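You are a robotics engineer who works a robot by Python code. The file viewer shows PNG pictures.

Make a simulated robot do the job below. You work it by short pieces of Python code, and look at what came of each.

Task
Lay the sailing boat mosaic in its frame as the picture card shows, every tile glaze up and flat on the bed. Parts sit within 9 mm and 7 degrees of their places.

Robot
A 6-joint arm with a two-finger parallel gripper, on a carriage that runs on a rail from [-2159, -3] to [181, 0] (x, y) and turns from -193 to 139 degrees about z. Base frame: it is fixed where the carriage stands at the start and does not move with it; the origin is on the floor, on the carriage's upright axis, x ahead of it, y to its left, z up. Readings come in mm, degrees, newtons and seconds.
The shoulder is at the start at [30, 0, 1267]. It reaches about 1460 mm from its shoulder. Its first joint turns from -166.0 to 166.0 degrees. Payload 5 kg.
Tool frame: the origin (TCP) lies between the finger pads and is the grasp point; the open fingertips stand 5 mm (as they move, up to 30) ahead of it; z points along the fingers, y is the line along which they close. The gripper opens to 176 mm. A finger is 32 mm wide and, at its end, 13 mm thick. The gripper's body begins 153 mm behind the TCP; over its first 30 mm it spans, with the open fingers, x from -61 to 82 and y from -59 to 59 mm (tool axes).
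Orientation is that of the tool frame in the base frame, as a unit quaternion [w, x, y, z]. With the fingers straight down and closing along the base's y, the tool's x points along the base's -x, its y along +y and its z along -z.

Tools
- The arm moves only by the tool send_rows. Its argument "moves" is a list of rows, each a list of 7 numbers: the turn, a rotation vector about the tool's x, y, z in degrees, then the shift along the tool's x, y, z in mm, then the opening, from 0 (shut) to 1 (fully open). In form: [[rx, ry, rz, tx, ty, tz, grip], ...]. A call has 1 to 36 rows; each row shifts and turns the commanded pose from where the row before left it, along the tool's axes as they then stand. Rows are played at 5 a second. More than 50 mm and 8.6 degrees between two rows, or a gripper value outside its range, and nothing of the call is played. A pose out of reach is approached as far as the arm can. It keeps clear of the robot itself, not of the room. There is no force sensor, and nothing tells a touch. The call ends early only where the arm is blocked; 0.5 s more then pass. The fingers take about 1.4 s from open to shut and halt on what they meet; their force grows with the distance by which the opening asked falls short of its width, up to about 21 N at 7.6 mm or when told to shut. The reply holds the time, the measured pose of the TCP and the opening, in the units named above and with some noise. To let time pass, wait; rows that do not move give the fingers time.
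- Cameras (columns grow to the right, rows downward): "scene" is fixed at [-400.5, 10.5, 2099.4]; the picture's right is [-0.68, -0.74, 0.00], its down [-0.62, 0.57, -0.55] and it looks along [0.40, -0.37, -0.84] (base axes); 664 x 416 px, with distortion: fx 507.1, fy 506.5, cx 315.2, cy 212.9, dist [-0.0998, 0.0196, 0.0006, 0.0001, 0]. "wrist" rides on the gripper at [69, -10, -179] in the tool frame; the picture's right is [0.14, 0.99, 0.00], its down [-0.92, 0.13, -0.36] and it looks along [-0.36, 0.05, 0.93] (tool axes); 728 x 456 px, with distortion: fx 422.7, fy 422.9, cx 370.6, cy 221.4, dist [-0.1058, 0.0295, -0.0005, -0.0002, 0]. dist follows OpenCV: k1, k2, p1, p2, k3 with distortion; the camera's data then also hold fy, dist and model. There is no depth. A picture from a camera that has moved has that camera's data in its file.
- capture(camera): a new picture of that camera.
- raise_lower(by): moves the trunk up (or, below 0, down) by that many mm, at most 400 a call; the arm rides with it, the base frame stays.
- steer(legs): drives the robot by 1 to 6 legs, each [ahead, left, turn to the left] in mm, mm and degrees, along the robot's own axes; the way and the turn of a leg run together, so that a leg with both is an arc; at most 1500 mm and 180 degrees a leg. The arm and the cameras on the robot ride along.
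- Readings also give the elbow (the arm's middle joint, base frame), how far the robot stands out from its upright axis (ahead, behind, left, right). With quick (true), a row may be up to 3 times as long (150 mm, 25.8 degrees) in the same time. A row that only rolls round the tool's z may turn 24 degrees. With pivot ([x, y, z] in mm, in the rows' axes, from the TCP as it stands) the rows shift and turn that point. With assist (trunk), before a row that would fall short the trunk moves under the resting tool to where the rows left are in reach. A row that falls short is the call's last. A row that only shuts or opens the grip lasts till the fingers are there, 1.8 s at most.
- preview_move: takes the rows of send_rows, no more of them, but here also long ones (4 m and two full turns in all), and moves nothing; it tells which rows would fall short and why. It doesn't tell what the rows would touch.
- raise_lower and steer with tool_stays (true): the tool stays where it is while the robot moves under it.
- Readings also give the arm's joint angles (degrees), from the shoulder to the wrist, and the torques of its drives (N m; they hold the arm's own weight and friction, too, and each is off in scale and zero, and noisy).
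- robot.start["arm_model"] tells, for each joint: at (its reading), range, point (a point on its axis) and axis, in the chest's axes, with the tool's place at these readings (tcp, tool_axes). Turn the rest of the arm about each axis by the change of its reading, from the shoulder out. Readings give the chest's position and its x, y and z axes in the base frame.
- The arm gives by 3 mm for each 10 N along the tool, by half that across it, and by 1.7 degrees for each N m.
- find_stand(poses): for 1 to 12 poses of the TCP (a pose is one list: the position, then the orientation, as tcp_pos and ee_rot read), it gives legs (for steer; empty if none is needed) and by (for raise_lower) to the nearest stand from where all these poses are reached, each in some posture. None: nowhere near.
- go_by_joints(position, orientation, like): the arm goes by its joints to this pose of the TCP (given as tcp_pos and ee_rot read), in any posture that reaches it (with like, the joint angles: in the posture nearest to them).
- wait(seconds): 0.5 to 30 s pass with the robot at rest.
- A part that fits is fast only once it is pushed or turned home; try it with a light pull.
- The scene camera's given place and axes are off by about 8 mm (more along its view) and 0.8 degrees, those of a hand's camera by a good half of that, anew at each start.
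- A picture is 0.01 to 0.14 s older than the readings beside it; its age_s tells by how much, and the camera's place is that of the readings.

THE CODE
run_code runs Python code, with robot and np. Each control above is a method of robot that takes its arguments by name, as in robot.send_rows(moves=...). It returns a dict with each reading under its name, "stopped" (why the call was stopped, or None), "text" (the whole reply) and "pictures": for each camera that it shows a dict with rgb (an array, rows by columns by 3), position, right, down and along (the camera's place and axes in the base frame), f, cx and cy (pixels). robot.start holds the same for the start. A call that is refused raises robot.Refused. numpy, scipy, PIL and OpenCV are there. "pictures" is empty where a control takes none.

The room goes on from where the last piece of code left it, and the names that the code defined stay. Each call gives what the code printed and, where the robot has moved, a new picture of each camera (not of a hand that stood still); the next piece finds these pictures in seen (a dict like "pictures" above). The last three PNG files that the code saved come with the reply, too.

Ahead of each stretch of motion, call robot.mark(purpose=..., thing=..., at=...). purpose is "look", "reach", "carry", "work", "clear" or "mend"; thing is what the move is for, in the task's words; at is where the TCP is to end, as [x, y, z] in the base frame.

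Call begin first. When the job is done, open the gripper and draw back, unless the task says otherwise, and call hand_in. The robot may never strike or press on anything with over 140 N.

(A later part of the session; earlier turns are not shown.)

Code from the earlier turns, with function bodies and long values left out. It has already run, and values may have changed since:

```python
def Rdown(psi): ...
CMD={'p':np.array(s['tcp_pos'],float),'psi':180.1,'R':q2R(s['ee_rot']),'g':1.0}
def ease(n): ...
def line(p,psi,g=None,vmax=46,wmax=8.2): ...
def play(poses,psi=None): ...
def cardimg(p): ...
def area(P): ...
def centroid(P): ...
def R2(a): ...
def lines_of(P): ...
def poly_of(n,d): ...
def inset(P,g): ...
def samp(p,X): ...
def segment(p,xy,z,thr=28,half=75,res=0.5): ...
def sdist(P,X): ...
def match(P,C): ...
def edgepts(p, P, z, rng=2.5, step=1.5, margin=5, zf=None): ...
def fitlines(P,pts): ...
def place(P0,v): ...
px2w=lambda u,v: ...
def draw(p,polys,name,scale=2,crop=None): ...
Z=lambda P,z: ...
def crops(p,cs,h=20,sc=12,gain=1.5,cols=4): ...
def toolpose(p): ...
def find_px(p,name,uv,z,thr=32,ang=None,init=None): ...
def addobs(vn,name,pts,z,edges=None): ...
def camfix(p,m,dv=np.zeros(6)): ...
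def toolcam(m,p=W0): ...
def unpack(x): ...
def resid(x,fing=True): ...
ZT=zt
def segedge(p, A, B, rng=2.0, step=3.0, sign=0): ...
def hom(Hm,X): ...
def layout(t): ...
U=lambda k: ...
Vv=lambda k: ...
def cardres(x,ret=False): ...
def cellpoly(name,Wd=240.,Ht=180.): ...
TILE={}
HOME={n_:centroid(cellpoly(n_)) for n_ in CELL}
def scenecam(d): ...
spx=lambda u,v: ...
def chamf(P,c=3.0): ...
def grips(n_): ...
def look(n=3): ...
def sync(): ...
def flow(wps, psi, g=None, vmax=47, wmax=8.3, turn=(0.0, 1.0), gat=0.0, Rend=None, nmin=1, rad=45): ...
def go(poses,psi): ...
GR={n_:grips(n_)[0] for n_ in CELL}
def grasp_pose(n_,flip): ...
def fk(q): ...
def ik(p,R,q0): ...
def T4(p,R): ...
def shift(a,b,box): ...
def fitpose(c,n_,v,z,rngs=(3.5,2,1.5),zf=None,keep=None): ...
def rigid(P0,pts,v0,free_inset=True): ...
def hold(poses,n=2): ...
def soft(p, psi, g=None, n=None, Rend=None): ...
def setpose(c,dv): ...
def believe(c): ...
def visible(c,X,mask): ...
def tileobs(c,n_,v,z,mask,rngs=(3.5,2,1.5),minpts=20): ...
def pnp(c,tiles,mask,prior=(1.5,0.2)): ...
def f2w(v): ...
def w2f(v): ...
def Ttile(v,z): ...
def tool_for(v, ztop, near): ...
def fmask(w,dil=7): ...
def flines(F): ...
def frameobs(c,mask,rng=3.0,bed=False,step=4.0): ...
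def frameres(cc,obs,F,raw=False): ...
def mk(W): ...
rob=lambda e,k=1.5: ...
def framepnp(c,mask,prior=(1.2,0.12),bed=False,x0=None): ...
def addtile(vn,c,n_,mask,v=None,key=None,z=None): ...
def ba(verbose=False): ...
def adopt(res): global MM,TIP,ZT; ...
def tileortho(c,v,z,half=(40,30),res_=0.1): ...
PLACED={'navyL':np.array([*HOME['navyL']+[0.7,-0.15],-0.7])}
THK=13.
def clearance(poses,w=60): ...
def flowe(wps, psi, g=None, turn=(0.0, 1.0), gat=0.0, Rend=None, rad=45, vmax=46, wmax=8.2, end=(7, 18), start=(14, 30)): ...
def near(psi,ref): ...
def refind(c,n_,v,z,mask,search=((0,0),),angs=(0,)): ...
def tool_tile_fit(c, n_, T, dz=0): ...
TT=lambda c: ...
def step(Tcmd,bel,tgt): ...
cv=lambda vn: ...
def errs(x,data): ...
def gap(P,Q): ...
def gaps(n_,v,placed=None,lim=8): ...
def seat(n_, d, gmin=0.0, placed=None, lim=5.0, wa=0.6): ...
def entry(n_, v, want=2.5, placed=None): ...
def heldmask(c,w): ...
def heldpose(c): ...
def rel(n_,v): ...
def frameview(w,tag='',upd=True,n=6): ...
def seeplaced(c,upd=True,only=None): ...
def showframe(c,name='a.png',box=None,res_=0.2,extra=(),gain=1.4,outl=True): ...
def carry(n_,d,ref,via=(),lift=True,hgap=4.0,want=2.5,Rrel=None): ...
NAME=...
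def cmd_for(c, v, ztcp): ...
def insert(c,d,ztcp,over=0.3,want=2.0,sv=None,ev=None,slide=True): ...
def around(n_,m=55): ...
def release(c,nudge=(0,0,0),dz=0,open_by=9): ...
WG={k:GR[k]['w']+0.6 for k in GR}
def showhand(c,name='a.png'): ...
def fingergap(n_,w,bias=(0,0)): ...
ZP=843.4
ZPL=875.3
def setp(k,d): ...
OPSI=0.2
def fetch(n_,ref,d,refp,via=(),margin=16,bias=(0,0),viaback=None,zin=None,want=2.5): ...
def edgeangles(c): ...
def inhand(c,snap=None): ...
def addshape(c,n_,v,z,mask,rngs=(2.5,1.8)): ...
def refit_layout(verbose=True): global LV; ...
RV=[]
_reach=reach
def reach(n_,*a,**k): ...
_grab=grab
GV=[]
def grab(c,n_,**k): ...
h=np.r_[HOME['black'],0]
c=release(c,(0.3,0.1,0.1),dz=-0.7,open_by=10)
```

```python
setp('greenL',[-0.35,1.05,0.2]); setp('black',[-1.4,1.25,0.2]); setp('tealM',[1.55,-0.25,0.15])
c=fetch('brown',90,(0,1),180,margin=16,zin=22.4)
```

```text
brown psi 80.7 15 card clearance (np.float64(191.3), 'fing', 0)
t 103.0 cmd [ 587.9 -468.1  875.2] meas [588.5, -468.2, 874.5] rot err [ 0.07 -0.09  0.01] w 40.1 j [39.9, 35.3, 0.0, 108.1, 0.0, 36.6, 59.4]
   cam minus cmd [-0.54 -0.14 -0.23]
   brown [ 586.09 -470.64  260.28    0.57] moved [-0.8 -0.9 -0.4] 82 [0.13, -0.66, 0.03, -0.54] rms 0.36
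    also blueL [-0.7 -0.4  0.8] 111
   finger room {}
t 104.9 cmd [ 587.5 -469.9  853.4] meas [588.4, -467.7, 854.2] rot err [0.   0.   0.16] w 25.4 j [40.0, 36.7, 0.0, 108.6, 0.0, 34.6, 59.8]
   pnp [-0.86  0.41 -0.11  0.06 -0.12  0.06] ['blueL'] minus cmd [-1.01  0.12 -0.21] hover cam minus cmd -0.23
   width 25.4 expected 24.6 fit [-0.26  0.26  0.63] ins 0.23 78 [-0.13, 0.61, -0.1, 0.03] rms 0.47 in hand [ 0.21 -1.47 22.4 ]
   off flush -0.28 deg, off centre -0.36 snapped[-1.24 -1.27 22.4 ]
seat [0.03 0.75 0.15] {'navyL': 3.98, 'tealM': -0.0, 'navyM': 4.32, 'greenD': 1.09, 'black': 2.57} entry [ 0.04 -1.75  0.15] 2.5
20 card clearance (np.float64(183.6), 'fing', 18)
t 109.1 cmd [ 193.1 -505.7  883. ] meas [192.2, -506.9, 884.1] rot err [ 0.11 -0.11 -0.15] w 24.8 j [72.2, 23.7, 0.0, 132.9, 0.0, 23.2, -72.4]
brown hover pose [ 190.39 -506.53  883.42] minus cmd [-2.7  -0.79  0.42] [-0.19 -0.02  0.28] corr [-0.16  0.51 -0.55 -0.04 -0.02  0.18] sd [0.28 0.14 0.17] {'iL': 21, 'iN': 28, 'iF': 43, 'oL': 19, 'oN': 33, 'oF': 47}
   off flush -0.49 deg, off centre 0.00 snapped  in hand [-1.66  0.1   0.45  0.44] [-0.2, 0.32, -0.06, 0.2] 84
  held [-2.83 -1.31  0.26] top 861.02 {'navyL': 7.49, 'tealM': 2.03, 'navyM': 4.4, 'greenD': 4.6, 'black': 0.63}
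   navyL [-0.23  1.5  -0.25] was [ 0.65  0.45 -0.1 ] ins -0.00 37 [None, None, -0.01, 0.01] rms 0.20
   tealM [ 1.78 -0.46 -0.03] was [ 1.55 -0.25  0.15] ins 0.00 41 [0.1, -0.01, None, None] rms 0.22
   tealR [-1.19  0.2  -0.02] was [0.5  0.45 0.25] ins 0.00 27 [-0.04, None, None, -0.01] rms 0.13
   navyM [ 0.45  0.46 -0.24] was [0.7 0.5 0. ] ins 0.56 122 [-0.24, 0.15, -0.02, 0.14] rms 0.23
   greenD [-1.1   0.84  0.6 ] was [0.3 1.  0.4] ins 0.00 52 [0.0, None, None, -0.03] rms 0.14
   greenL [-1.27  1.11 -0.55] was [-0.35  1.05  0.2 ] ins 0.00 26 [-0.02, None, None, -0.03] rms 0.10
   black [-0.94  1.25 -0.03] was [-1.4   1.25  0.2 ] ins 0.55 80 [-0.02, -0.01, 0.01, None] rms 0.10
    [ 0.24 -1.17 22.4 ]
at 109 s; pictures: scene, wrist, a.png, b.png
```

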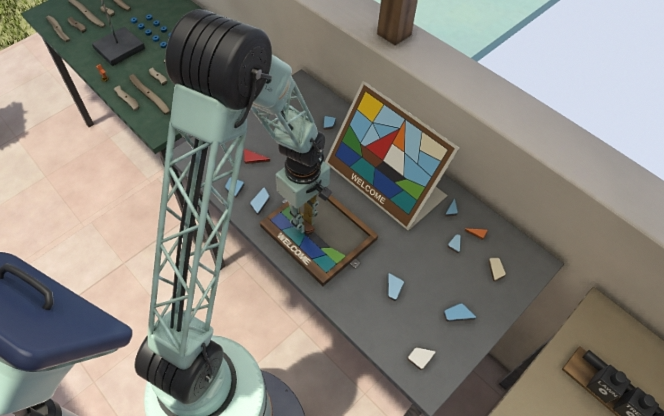

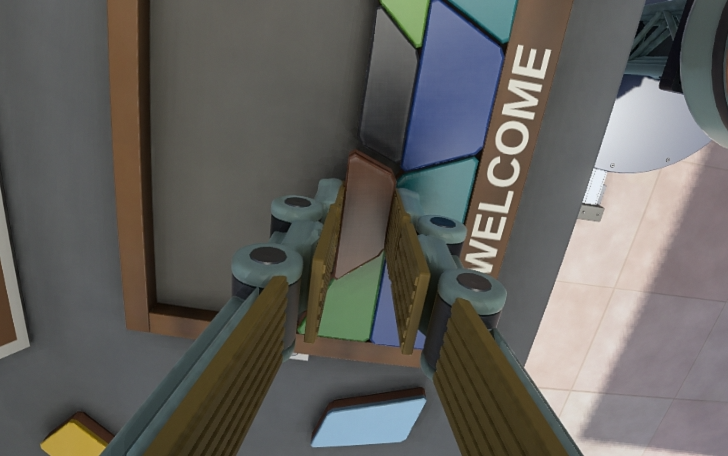

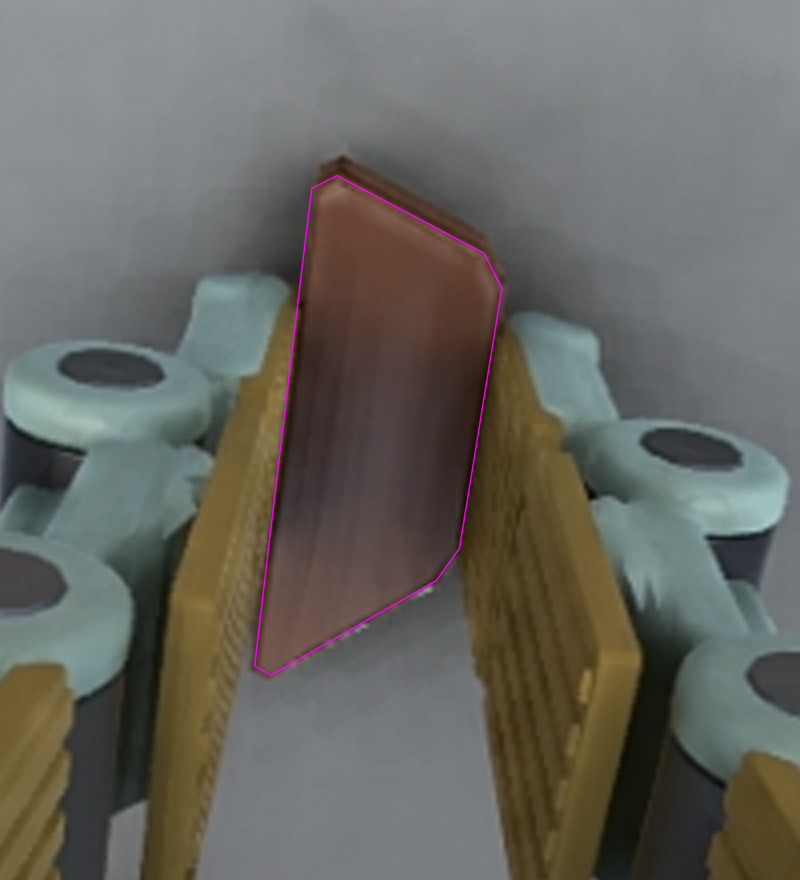

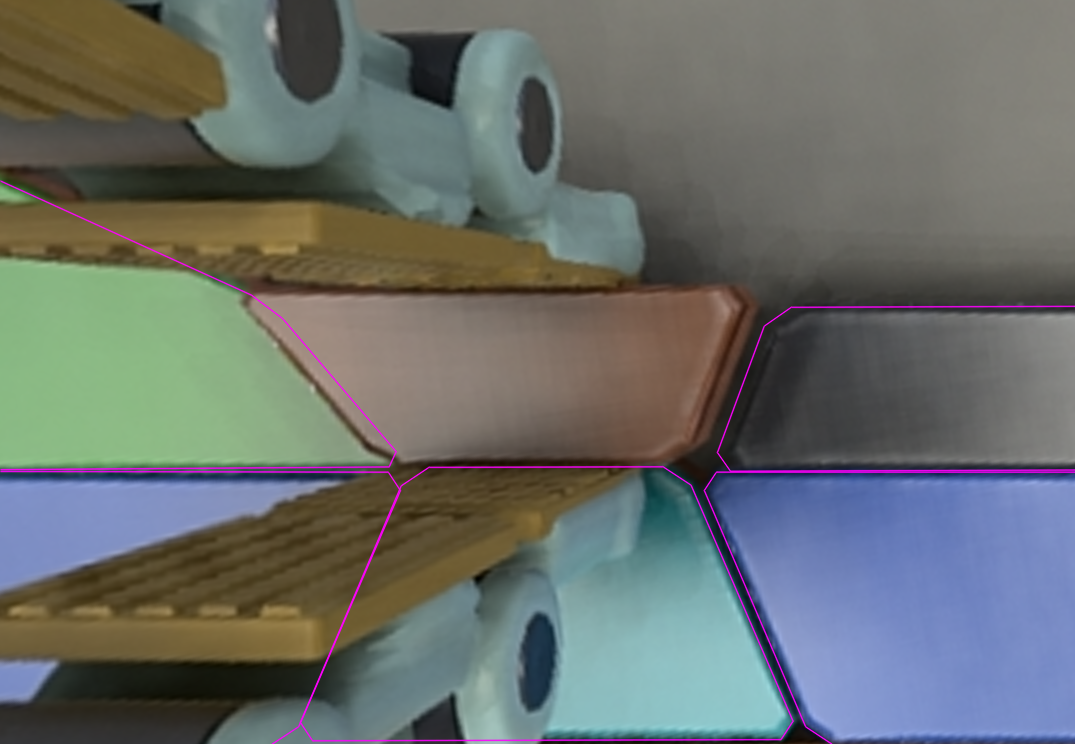

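```python
h=np.r_[HOME['brown'],0]
c=insert(c,(0,1),ZPL-0.6,over=1.2,sv=h+[-0.5,1.3,0],ev=h+[-0.2,-2.5,0])
showframe(c,box=around('brown'),res_=0.12,outl=False)
```

```text
seat [-0.5  1.3  0. ] entry [-0.2 -2.5  0. ] {'navyL': 6.93, 'tealM': 3.2, 'navyM': 6.82, 'greenD': 3.39, 'black': 3.45}
t 110.6 cmd [ 195.4 -501.9  874.3] meas [194.2, -502.2, 874.1] rot err [ 0.11 -0.   -0.3 ] w 24.8 j [71.7, 24.5, 0.0, 133.4, -0.2, 22.0, -71.8]
   torques [-0.73, -42.61, -1.18, -18.47, 0.31, 0.93, 0.85]
brown in pose [ 193.35 -503.63  874.28] minus cmd [-2.05 -1.72  0.  ] [-0.15  0.09  0.45] corr [-0.66 -0.54 -1.7  -0.05 -0.    0.17] sd [0.28 0.12 0.17] {'iL': 22, 'iN': 26, 'iF': 42, 'oL': 20, 'oN': 34, 'oF': 44}
   off flush -0.55 deg, off centre -0.02 snapped  in hand [-0.12 -0.02  0.47  0.45] [-0.17, 0.4, -0.06, 0.18] 84
  held [0.19 1.59 0.18] top 851.89 {'navyL': 3.32, 'tealM': -0.84, 'navyM': 3.74, 'greenD': 0.43, 'black': 2.44}
   navyL [-0.32  1.32 -0.36] was [ 0.65  0.45 -0.1 ] ins 0.00 42 [None, None, -0.01, 0.05] rms 0.10
   tealM [ 2.97 -0.34 -0.17] was [ 1.55 -0.25  0.15] ins 0.00 40 [0.0, -0.07, None, None] rms 0.18
   tealR [-0.79  0.2   0.11] was [0.5  0.45 0.25] ins 0.00 20 [-0.02, None, None, -0.02] rms 0.11
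   navyM [ 0.85  0.39 -0.35] was [0.7 0.5 0. ] ins 0.59 114 [-0.23, 0.2, -0.01, 0.13] rms 0.21
   greenD [-0.8   0.91  0.1 ] was [0.3 1.  0.4] ins -0.00 50 [0.0, None, None, -0.02] rms 0.17
   black [-1.76  1.25  0.86] was [-1.4   1.25  0.2 ] ins 0.83 90 [0.15, -0.33, 0.05, -0.37] rms 0.33
at 111 s; pictures: scene, wrist, a.png
```

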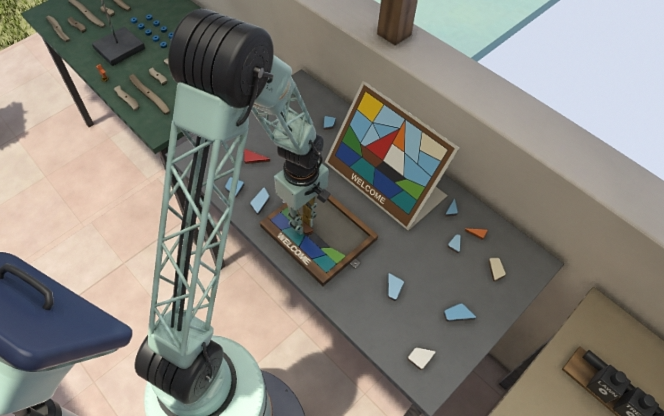

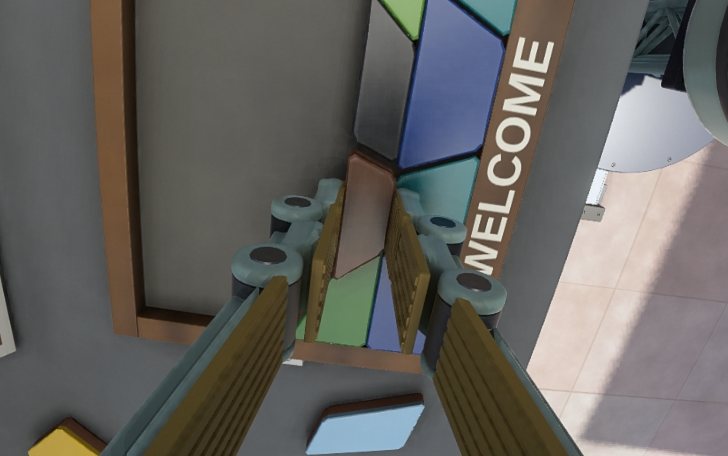

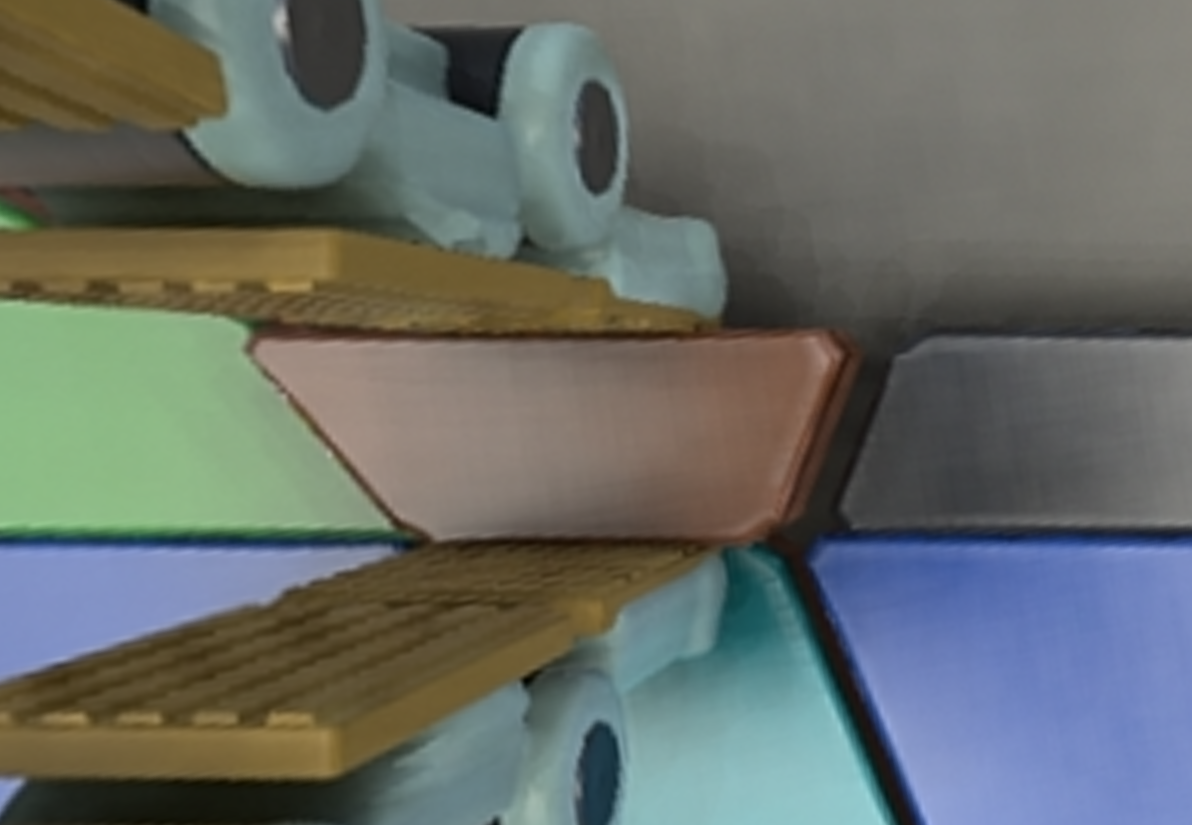

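```python
c=release(c,open_by=10)
showframe(c,box=around('brown'),res_=0.12,outl=False)
```

```text
t 111.7 cmd [ 195.4 -501.9  874.3] meas [194.3, -502.4, 874.1] rot err [ 0.    0.   -0.41] w 35.2 j [71.8, 24.5, 0.0, 133.3, 0.0, 22.1, -71.9]
brown let go pose [ 193.36 -503.9   874.22] minus cmd [-2.04 -1.98 -0.07] [-0.11  0.06  0.46] corr [-0.67 -0.51 -1.68 -0.03 -0.02  0.16] sd [0.28 0.13 0.17] {'iL': 22, 'iN': 25, 'iF': 42, 'oL': 20, 'oN': 34, 'oF': 44}
  lies [-0.34  0.5  -1.54] ins 0.49 84 [-0.19, 0.13, -0.03, 0.14] rms 0.22 {'navyL': 4.66, 'tealM': -0.29, 'navyM': 3.91, 'greenD': 1.69, 'black': 1.77}
   navyL [-0.46  1.31 -0.15] was [ 0.65  0.45 -0.1 ] ins 0.00 53 [None, None, -0.01, -0.02] rms 0.13
   tealM [ 2.74 -0.21 -0.13] was [ 1.55 -0.25  0.15] ins 0.00 38 [-0.0, 0.01, None, None] rms 0.16
   tealR [-0.77  0.01  0.56] was [0.5  0.45 0.25] ins 0.00 20 [0.06, None, None, 0.03] rms 0.15
   navyM [ 0.72  0.4  -0.36] was [0.7 0.5 0. ] ins 0.58 114 [-0.22, 0.18, -0.02, 0.14] rms 0.20
   greenD [-0.41  1.49  0.26] was [0.3 1.  0.4] ins 0.48 83 [-0.01, -0.0, -0.01, -0.02] rms 0.12
   black [-1.7   1.24  0.67] was [-1.4   1.25  0.2 ] ins 0.78 92 [0.09, -0.31, 0.07, -0.46] rms 0.31
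   brown [-0.32  0.49 -1.55] was [-0.34  0.5  -1.54] ins 0.49 84 [-0.17, 0.14, -0.03, 0.14] rms 0.22
at 112 s; pictures: scene, wrist, a.png
```

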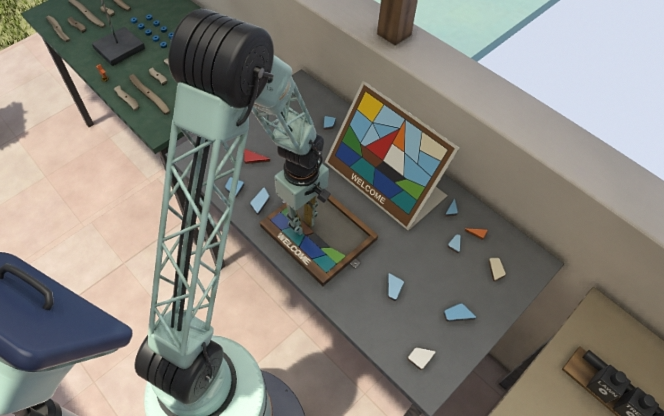

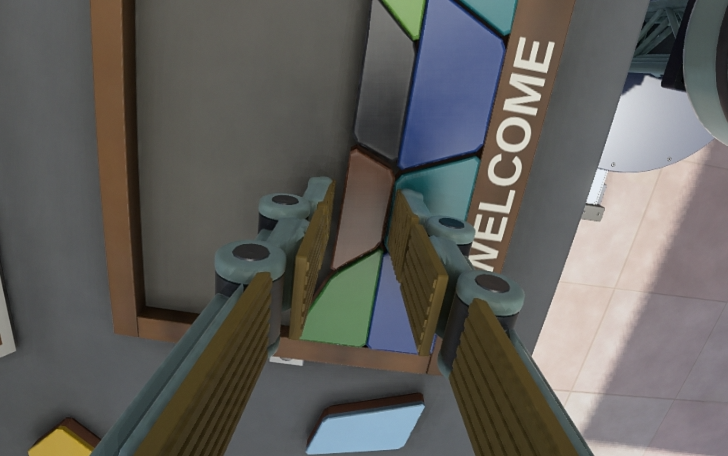

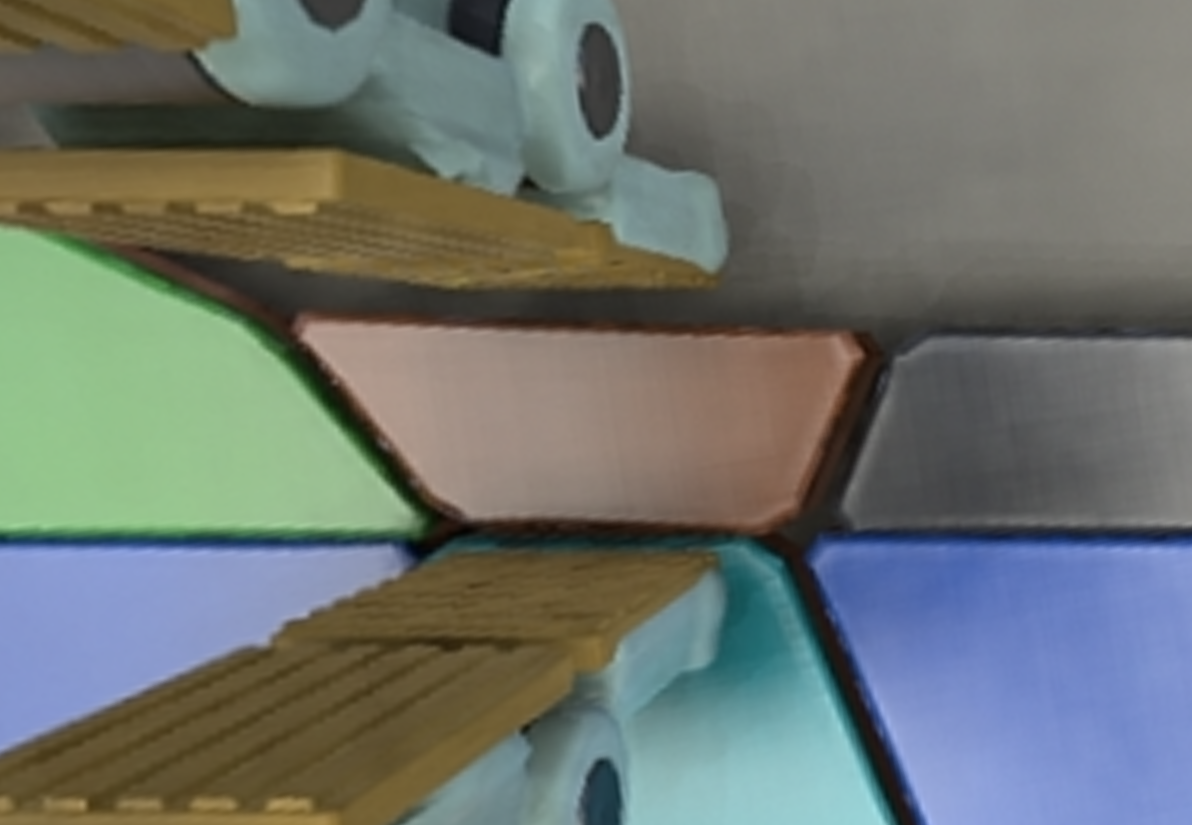

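```python
setp('greenD',[0.0,1.25,0.3]); setp('brown',[-0.2,0.55,-1.5]); setp('black',[-1.45,1.25,0.3])
OFF0=np.array([-1.5,-1.3,0.1])
def carry(n_,d,ref,via=(),lift=True,hgap=4.0,want=2.5,sv=None,ev=None):
    sv=seat(n_,d) if sv is None else sv
    if ev is None: ev,cl=entry(n_,sv,want)
    print('seat',rel(n_,sv),gaps(n_,sv),'entry',rel(n_,ev),gaps(n_,ev))
    p,psi=tool_for(f2w(ev),ZP+THK+hgap,ref); p=p-OFF0-0.95*Rdown(psi)[:,0]; psi-=OPSI; zt=p[2]+22
    robot.mark(purpose='carry',thing=NAME[n_],at=[float(p[0]),float(p[1]),ZPL])
    ps=flowe([(*CMD['p'][:2],zt+4),*[(*q,zt+4) for q in via],(p[0],p[1],p[2]+22),p+[0,0,7]],psi,turn=(0.1 if lift else 0,0.9),end=(12,26))
    ps+=[(p+[0,0,z],ps[-1][1],CMD['g']) for z in (2.5,0.5,0,0)]
    cl=clearance(ps,WG[n_]); print(len(ps),'psi',round(psi,1),'card clearance',cl); assert cl[0]>12
    r=play(ps,psi); w=r['grip_width']; assert w>10,'tile lost'
    c=frameview(w,n_+' hover'); f=inhand(c); print('  in hand',f[0].round(2),f[2],len(f[1])); v,z=heldpose(c); print('  held',rel(n_,v),'top',round(z,2),gaps(n_,v)); seeplaced(c)
    return c
def seeplaced(c,only=None):
    for k,u in PLACED.items():
        f=tileobs(c,k,f2w(u),ZP,c['mask'],rngs=(2,1.2),minpts=45)
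        if f is None or sum(e is not None for e in f[2])<3: continue
        print('    ',k,rel(k,w2f(f[0])),'was',rel(k,u),'ins %.2f'%f[0][3],len(f[1]),f[2])
OFFT=np.array([-0.3,-1.0,0.0])
c=fetch('blueL',180,(1,1),155)
```

```text
blueL psi 182.9 11 card clearance (np.float64(177.7), 'fing', 0)
t 114.3 cmd [ 454.6 -457.4  875.2] meas [454.8, -456.1, 875.5] rot err [ 0.23 -0.11 -0.09] w 70.5 j [47.0, 29.2, 0.0, 122.0, -0.2, 28.5, -49.8]
   cam minus cmd [-0.71  0.05  1.81]
   blueL [ 463.83 -455.23   27.76   -0.35] moved [ 2.2 -0.2  0. ] 111 [-0.2, 0.08, -0.21, 0.25] rms 0.31
    also paletall [ 1.3 -0.4 -0.1] 81
   finger room {}
t 116.3 cmd [ 457.  -458.2  854. ] meas [458.1, -458.3, 854.2] rot err [ 0.11  0.   -0.16] w 54.0 j [47.0, 31.1, 0.0, 122.1, -0.1, 26.7, -49.8]
   pnp [-1.04  0.31 -0.55  0.01 -0.01 -0.05] ['paletall'] minus cmd [-0.06 -1.76  0.94] hover cam minus cmd 1.81
   width 54.0 expected 54.2 fit [-0.81 -0.29  0.68] ins -0.11 109 [-0.42, 0.13, -0.33, 0.43] rms 0.43 in hand [-6.68  2.83 23.01]
   off flush -0.68 deg, off centre -0.34[-6.68  2.83 23.01]
seat [0.5  2.12 0.11] {'wL': -0.0, 'greenD': 0.0, 'brown': 5.5} entry [-2.01  0.53  0.13] {'wL': 2.5, 'greenD': 2.5, 'brown': 4.31}
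13 psi 154.6 card clearance (np.float64(134.9), 'fing', 11)
t 119.0 cmd [ 246.5 -552.8  883.3] meas [245.9, -554.2, 882.9] rot err [-0.09  0.14 -0.14] w 54.0 j [68.7, 27.2, 0.0, 125.3, 0.0, 27.6, -43.3]
blueL hover pose [ 243.95 -554.18  881.73] minus cmd [-2.56 -1.38 -1.57] [-0.09 -0.1   0.27] corr [-0.86  0.57 -1.77  0.01 -0.04  0.22] sd [0.18 0.14 0.15] {'iL': 13, 'iN': 27, 'iF': 29, 'oL': 24, 'oN': 29, 'oF': 30}
   off flush -0.77 deg, off centre -0.35  in hand [ 0.06 -0.03  0.09 -0.13] [-0.32, 0.12, -0.22, 0.3] 109
  held [-2.11 -0.02  0.29] top 858.74 {'wL': 2.53, 'greenD': 3.12, 'brown': 4.74}
     navyL [0.88 0.43 0.45] was [ 0.65  0.45 -0.1 ] ins 0.99 101 [0.15, -0.14, 0.07, -0.16]
     tealM [2.3  0.41 0.21] was [ 1.55 -0.25  0.15] ins 0.58 91 [-0.02, 0.16, -0.12, 0.05]
     brown [ 0.04  0.33 -1.55] was [-0.2   0.55 -1.5 ] ins 0.42 84 [-0.04, 0.03, -0.05, -0.05]
    [-6.75  2.83 23.01]
at 119 s; pictures: scene, wrist, a.png, b.png
```

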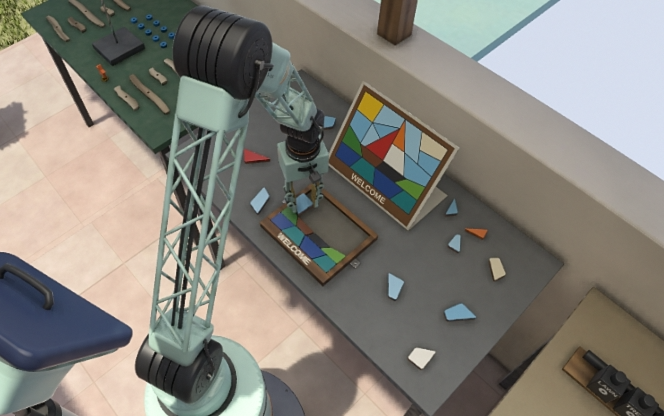

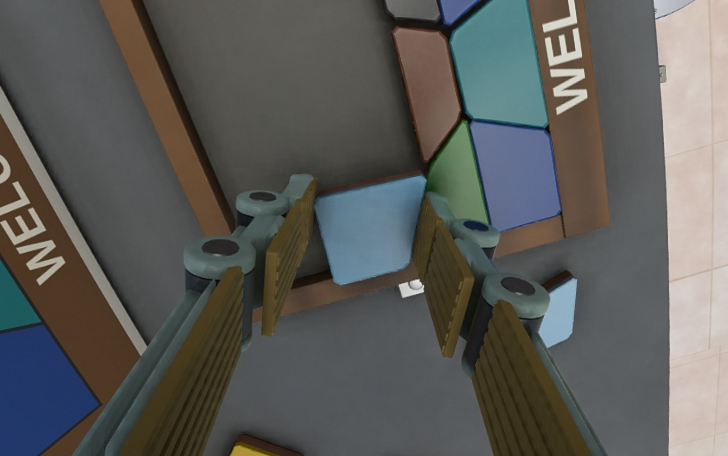

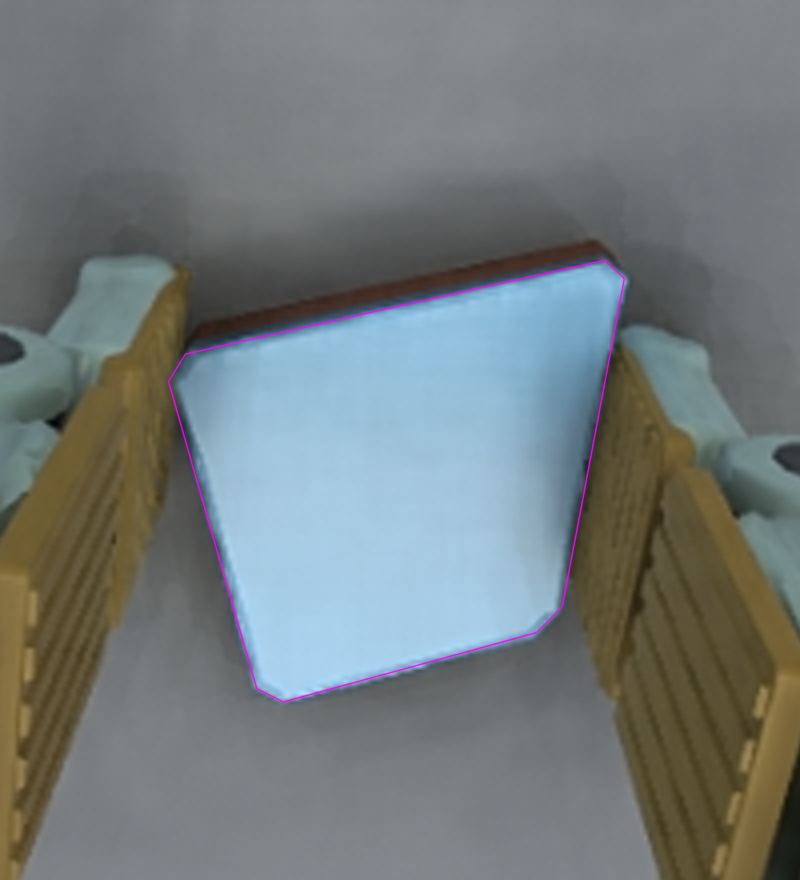

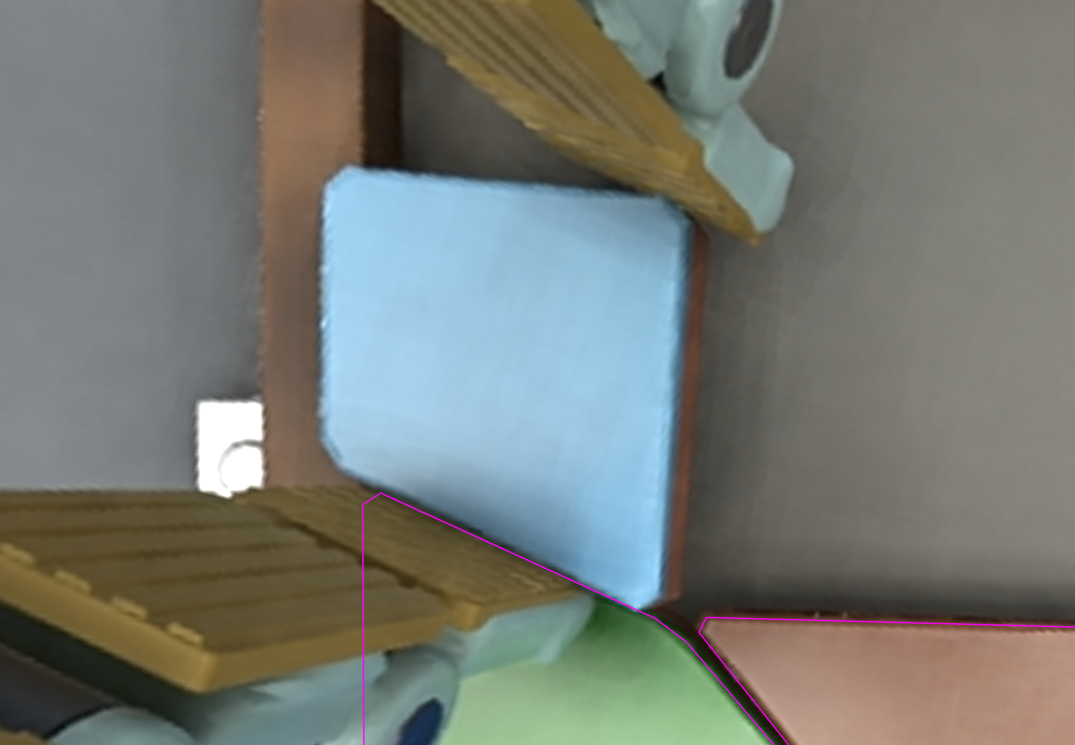

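```python
_insert=insert
def insert(c,*a,**k):
    c['e']=c['e'].copy(); c['e'][2]=0.5*(c['e'][2]+0.3); return _insert(c,*a,**k)
setp('tealM',[1.8,0.1,0.2]); setp('brown',[-0.1,0.45,-1.5])
c=insert(c,(0.6,1),ZPL-0.2,over=1.0,sv=seat('blueL',(1,1)))
showframe(c,box=around('blueL'),res_=0.12,outl=False)
```

```text
seat [0.5  2.12 0.11] entry [-1.51  0.84  0.13] {'wL': 2.0, 'greenD': 2.0, 'brown': 4.16}
t 120.5 cmd [ 249.6 -549.8  875.7] meas [248.6, -549.5, 874.6] rot err [ 0.14  0.09 -0.31] w 54.0 j [68.2, 27.6, 0.0, 125.7, -0.4, 26.5, -42.7]
   torques [-1.29, -48.62, -1.01, -19.57, 0.68, 1.33, 0.83]
blueL in pose [ 246.81 -552.16  875.16] minus cmd [-2.81 -2.4  -0.57] [-0.22  0.09  0.5 ] corr [-1.91 -0.47 -1.74 -0.04 -0.05  0.18] sd [0.17 0.13 0.15] {'iL': 13, 'iN': 26, 'iF': 30, 'oL': 23, 'oN': 29, 'oF': 31}
   off flush -0.68 deg, off centre -0.38  in hand [-0.05 -0.03 -0.09 -0.14] [-0.31, 0.1, -0.22, 0.33] 109
  held [0.64 1.91 0.25] top 852.15 {'wL': -0.2, 'greenD': 0.2, 'brown': 5.54}
     navyL [0.98 0.5  0.63] was [ 0.65  0.45 -0.1 ] ins 0.99 100 [0.19, -0.17, 0.08, -0.19]
     tealM [2.39 0.35 0.35] was [1.8 0.1 0.2] ins 0.55 86 [-0.06, 0.11, -0.16, 0.06]
     brown [ 0.09  0.31 -1.8 ] was [-0.1   0.45 -1.5 ] ins 0.38 85 [-0.03, 0.0, -0.03, -0.01]
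at 121 s; pictures: scene, wrist, a.png
```

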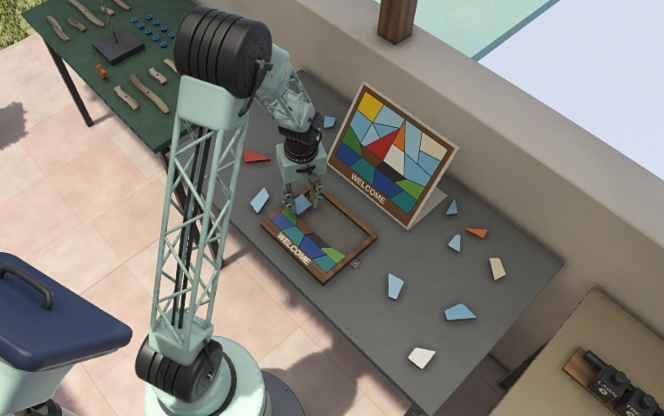

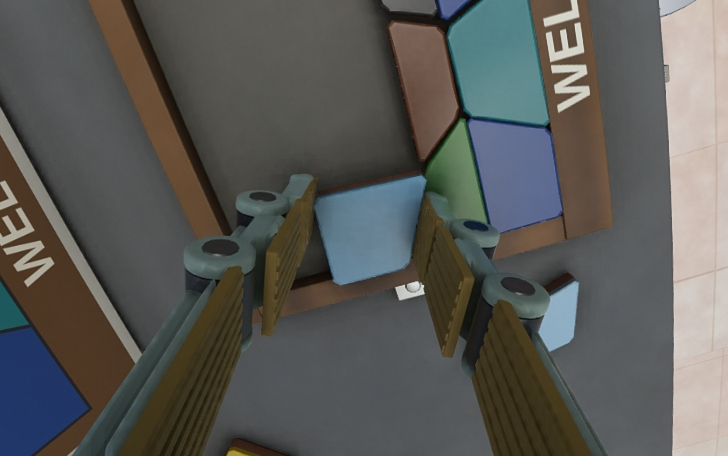

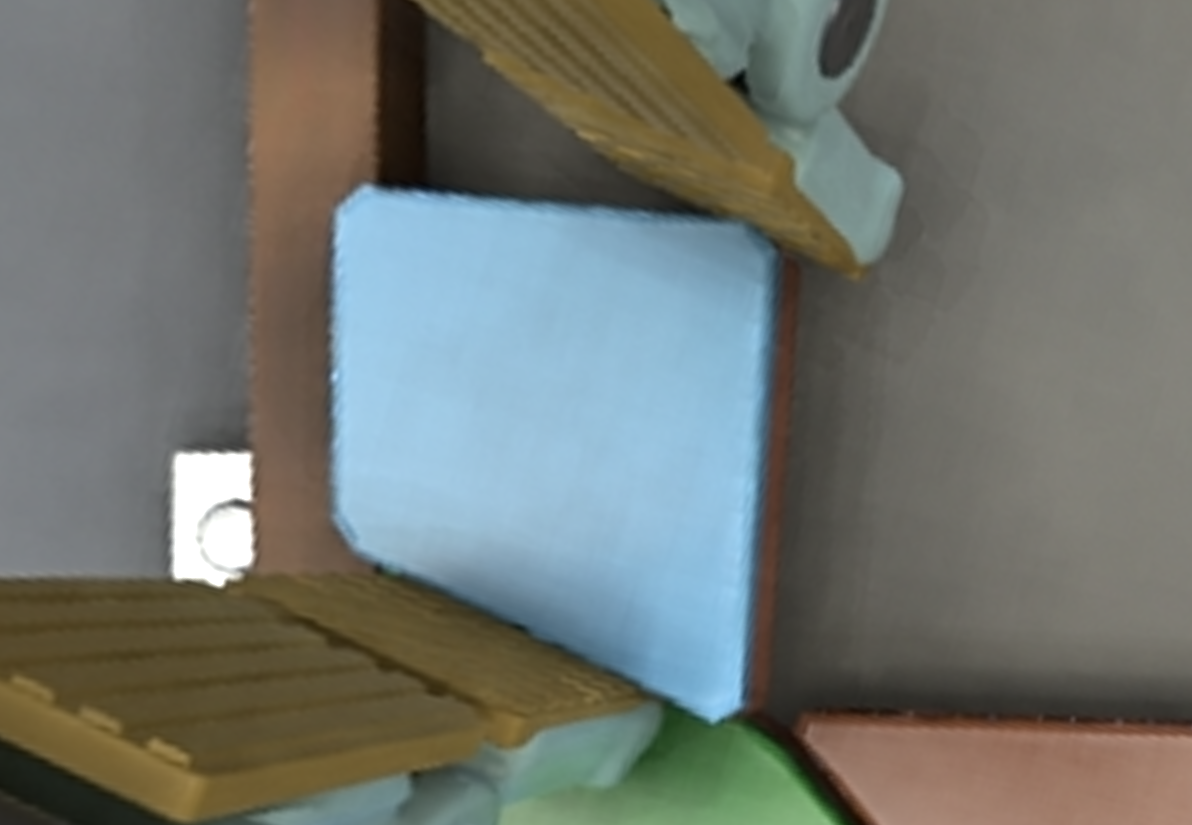

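```python
c=release(c,open_by=9)
showframe(c,box=around('blueL'),res_=0.12,outl=False)
```

```text
t 121.5 cmd [ 249.6 -549.8  875.7] meas [249.4, -551.3, 875.5] rot err [ 0.14  0.09 -0.31] w 63.1 j [68.2, 27.6, 0.0, 125.7, -0.3, 26.5, -42.7]
blueL let go pose [ 247.63 -551.41  875.18] minus cmd [-1.99 -1.64 -0.56] [-0.2   0.04  0.49] corr [-0.84  0.47 -0.69  0.01 -0.05  0.17] sd [0.17 0.14 0.15] {'iL': 25, 'iN': 26, 'iF': 28, 'oL': 26, 'oN': 28, 'oF': 29}
  lies [-0.86  2.15  1.78] ins 0.02 108 [-0.25, 0.12, -0.16, 0.37] rms 0.29 {'wL': 0.67, 'greenD': 0.26, 'brown': 3.55}
     navyL [1.08 0.45 0.54] was [ 0.65  0.45 -0.1 ] ins 0.98 98 [0.15, -0.2, 0.08, -0.22]
     tealM [2.42 0.42 0.2 ] was [1.8 0.1 0.2] ins 0.54 86 [-0.02, 0.13, -0.12, 0.03]
     greenD [-0.55  1.55  0.25] was [0.   1.25 0.3 ] ins 0.64 54 [0.01, -0.03, 0.0, None]
     brown [ 0.12  0.37 -1.8 ] was [-0.1   0.45 -1.5 ] ins 0.41 85 [-0.08, 0.03, -0.02, -0.03]
     blueL [-0.86  2.16  1.77] was [-0.86  2.15  1.78] ins 0.02 109 [-0.26, 0.13, -0.16, 0.36]
at 122 s; pictures: scene, wrist, a.png
```

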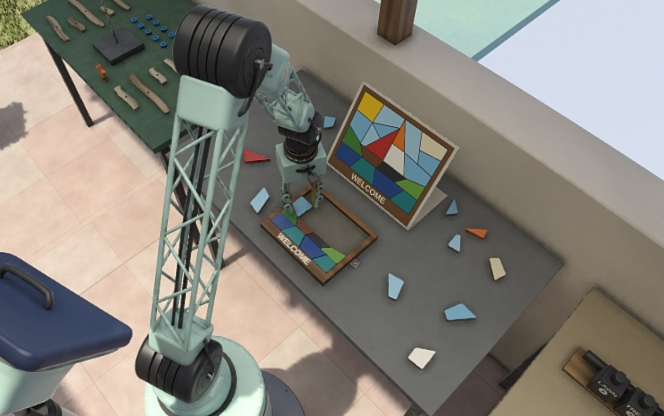

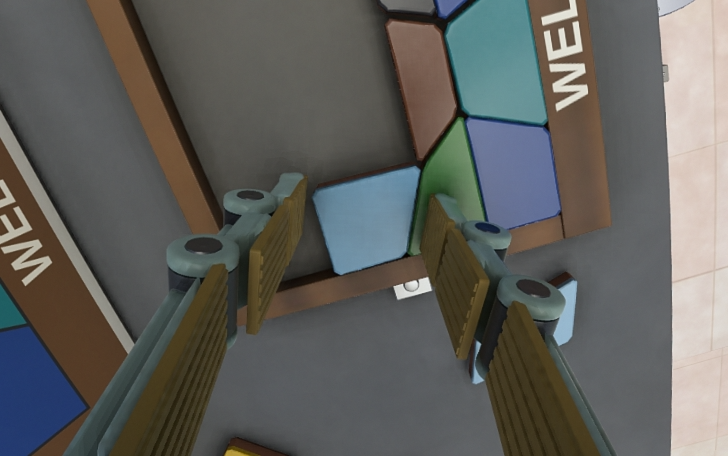

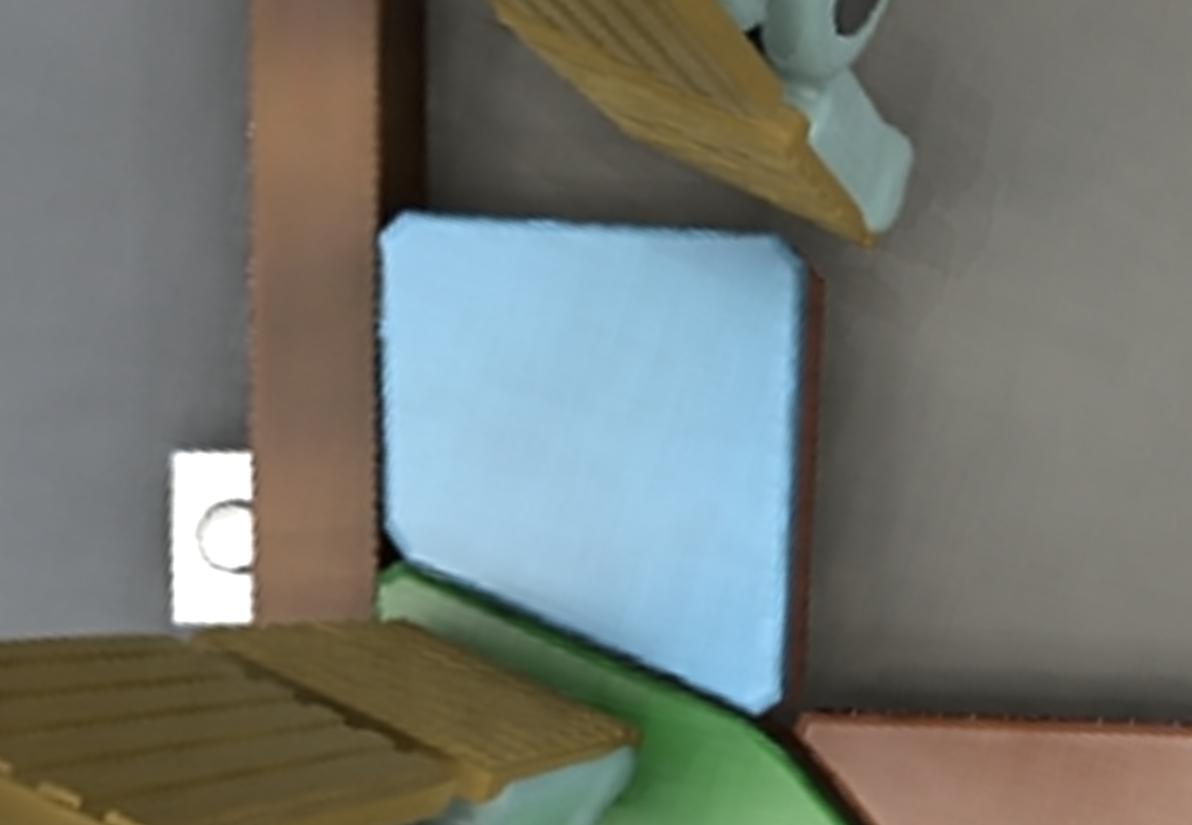

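```python
print(TILE['yellow'],GR['yellow'])
c=fetch('yellow',130,(1,-0.5),263,want=1.7)
```

```text
[ 437.92052022 -701.94072911  226.54676783] {'edge': 1, 'w': np.float64(55.3), 'score': np.float64(5.1), 'off': np.float64(9.0), 'marg': np.float64(6.4), 'ctr': array([ 0.58, -9.13]), 'ang': np.float64(83.34), 'far': (np.float64(17.6), np.float64(17.6))}
yellow psi 129.9 10 card clearance (np.float64(38.0), 'fing', 9)
t 123.7 cmd [ 431.2 -695.1  875.2] meas [430.9, -694.3, 874.5] rot err [0.05 0.1  0.05] w 72.0 j [59.9, 40.0, 0.0, 97.4, 0.1, 42.7, -9.9]
   cam minus cmd [ 1.08  0.18 -0.04]
   yellow [ 438.95 -702.74  226.8    -0.38] moved [ 1.  -0.8  0.3] 113 [-0.16, 0.1, -0.06, 0.16] rms 0.16
    also red [1.2 0.7 0.2] 137
   finger room {}
t 125.7 cmd [ 431.5 -696.5  854. ] meas [432.4, -696.6, 853.6] rot err [-0.1   0.05  0.2 ] w 56.1 j [60.1, 41.2, 0.0, 97.8, 0.3, 41.0, -10.3]
   pnp [-0.45  0.28 -0.06  0.02 -0.05 -0.05] ['red'] minus cmd [-0.13 -0.55 -0.48] hover cam minus cmd -0.04
   width 56.1 expected 55.9 fit [-0.05 -0.3   0.49] ins -0.22 113 [0.01, -0.02, 0.03, 0.1] rms 0.21 in hand [-9.2  1.4 23. ]
   off flush -0.49 deg, off centre -0.31[-9.2  1.4 23. ]
seat [ 0.55 -0.6   0.  ] {'wL': -0.0, 'wF': -0.0, 'blueL': 3.06} entry [-1.39  1.    0.  ] {'wL': 1.94, 'wF': 1.6, 'blueL': 1.6}
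24 psi 262.8 card clearance (np.float64(40.0), 'fing', 0)
t 130.7 cmd [ 252.8 -611.8  883.3] meas [251.7, -613.0, 882.3] rot err [-0.09 -0.08 -0.28] w 56.1 j [70.1, 30.4, 0.0, 117.9, -0.1, 31.9, -153.0]
yellow hover pose [ 249.72 -614.4   882.13] minus cmd [-3.12 -2.64 -1.17] [-0.04  0.13  0.25] corr [-1.18 -0.52 -0.29 -0.14  0.05  0.14] sd [0.18 0.13 0.31] {'iL': 29, 'iR': 33, 'iN': 37, 'iF': 43, 'oL': 21, 'oR': 6, 'oF': 61}
   off flush -0.61 deg, off centre -0.37  in hand [ 0.05  0.06  0.12 -0.05] [0.12, -0.12, 0.14, -0.46] 110
  held [-2.9   0.65  0.17] top 859.13 {'wL': 3.39, 'wF': 1.17, 'blueL': 2.13}
     navyL [1.15 0.18 0.63] was [ 0.65  0.45 -0.1 ] ins 0.59 105 [0.24, -0.27, 0.14, -0.26]
     tealM [2.37 0.09 0.1 ] was [1.8 0.1 0.2] ins 0.10 85 [0.07, None, -0.06, -0.01]
     tealR [ 0.26  0.52 -0.59] was [0.5  0.45 0.25] ins 0.06 74 [-0.15, 0.14, -0.36, 0.45]
     greenD [0.34 0.96 0.41] was [0.   1.25 0.3 ] ins 0.01 105 [-0.03, 0.05, -0.05, 0.05]
     greenL [-0.18  0.7  -0.11] was [-0.35  1.05  0.2 ] ins -0.16 98 [0.03, -0.11, 0.08, -0.23]
     brown [ 0.18 -0.04 -2.12] was [-0.1   0.45 -1.5 ] ins -0.14 52 [-0.02, None, 0.04, -0.02]
     blueL [-0.66  1.47  1.22] was [-0.86  2.15  1.78] ins -0.24 78 [0.01, -0.01, None, 0.03]
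    [-9.27  1.36 23.  ]
at 131 s; pictures: scene, wrist, a.png, b.png
```

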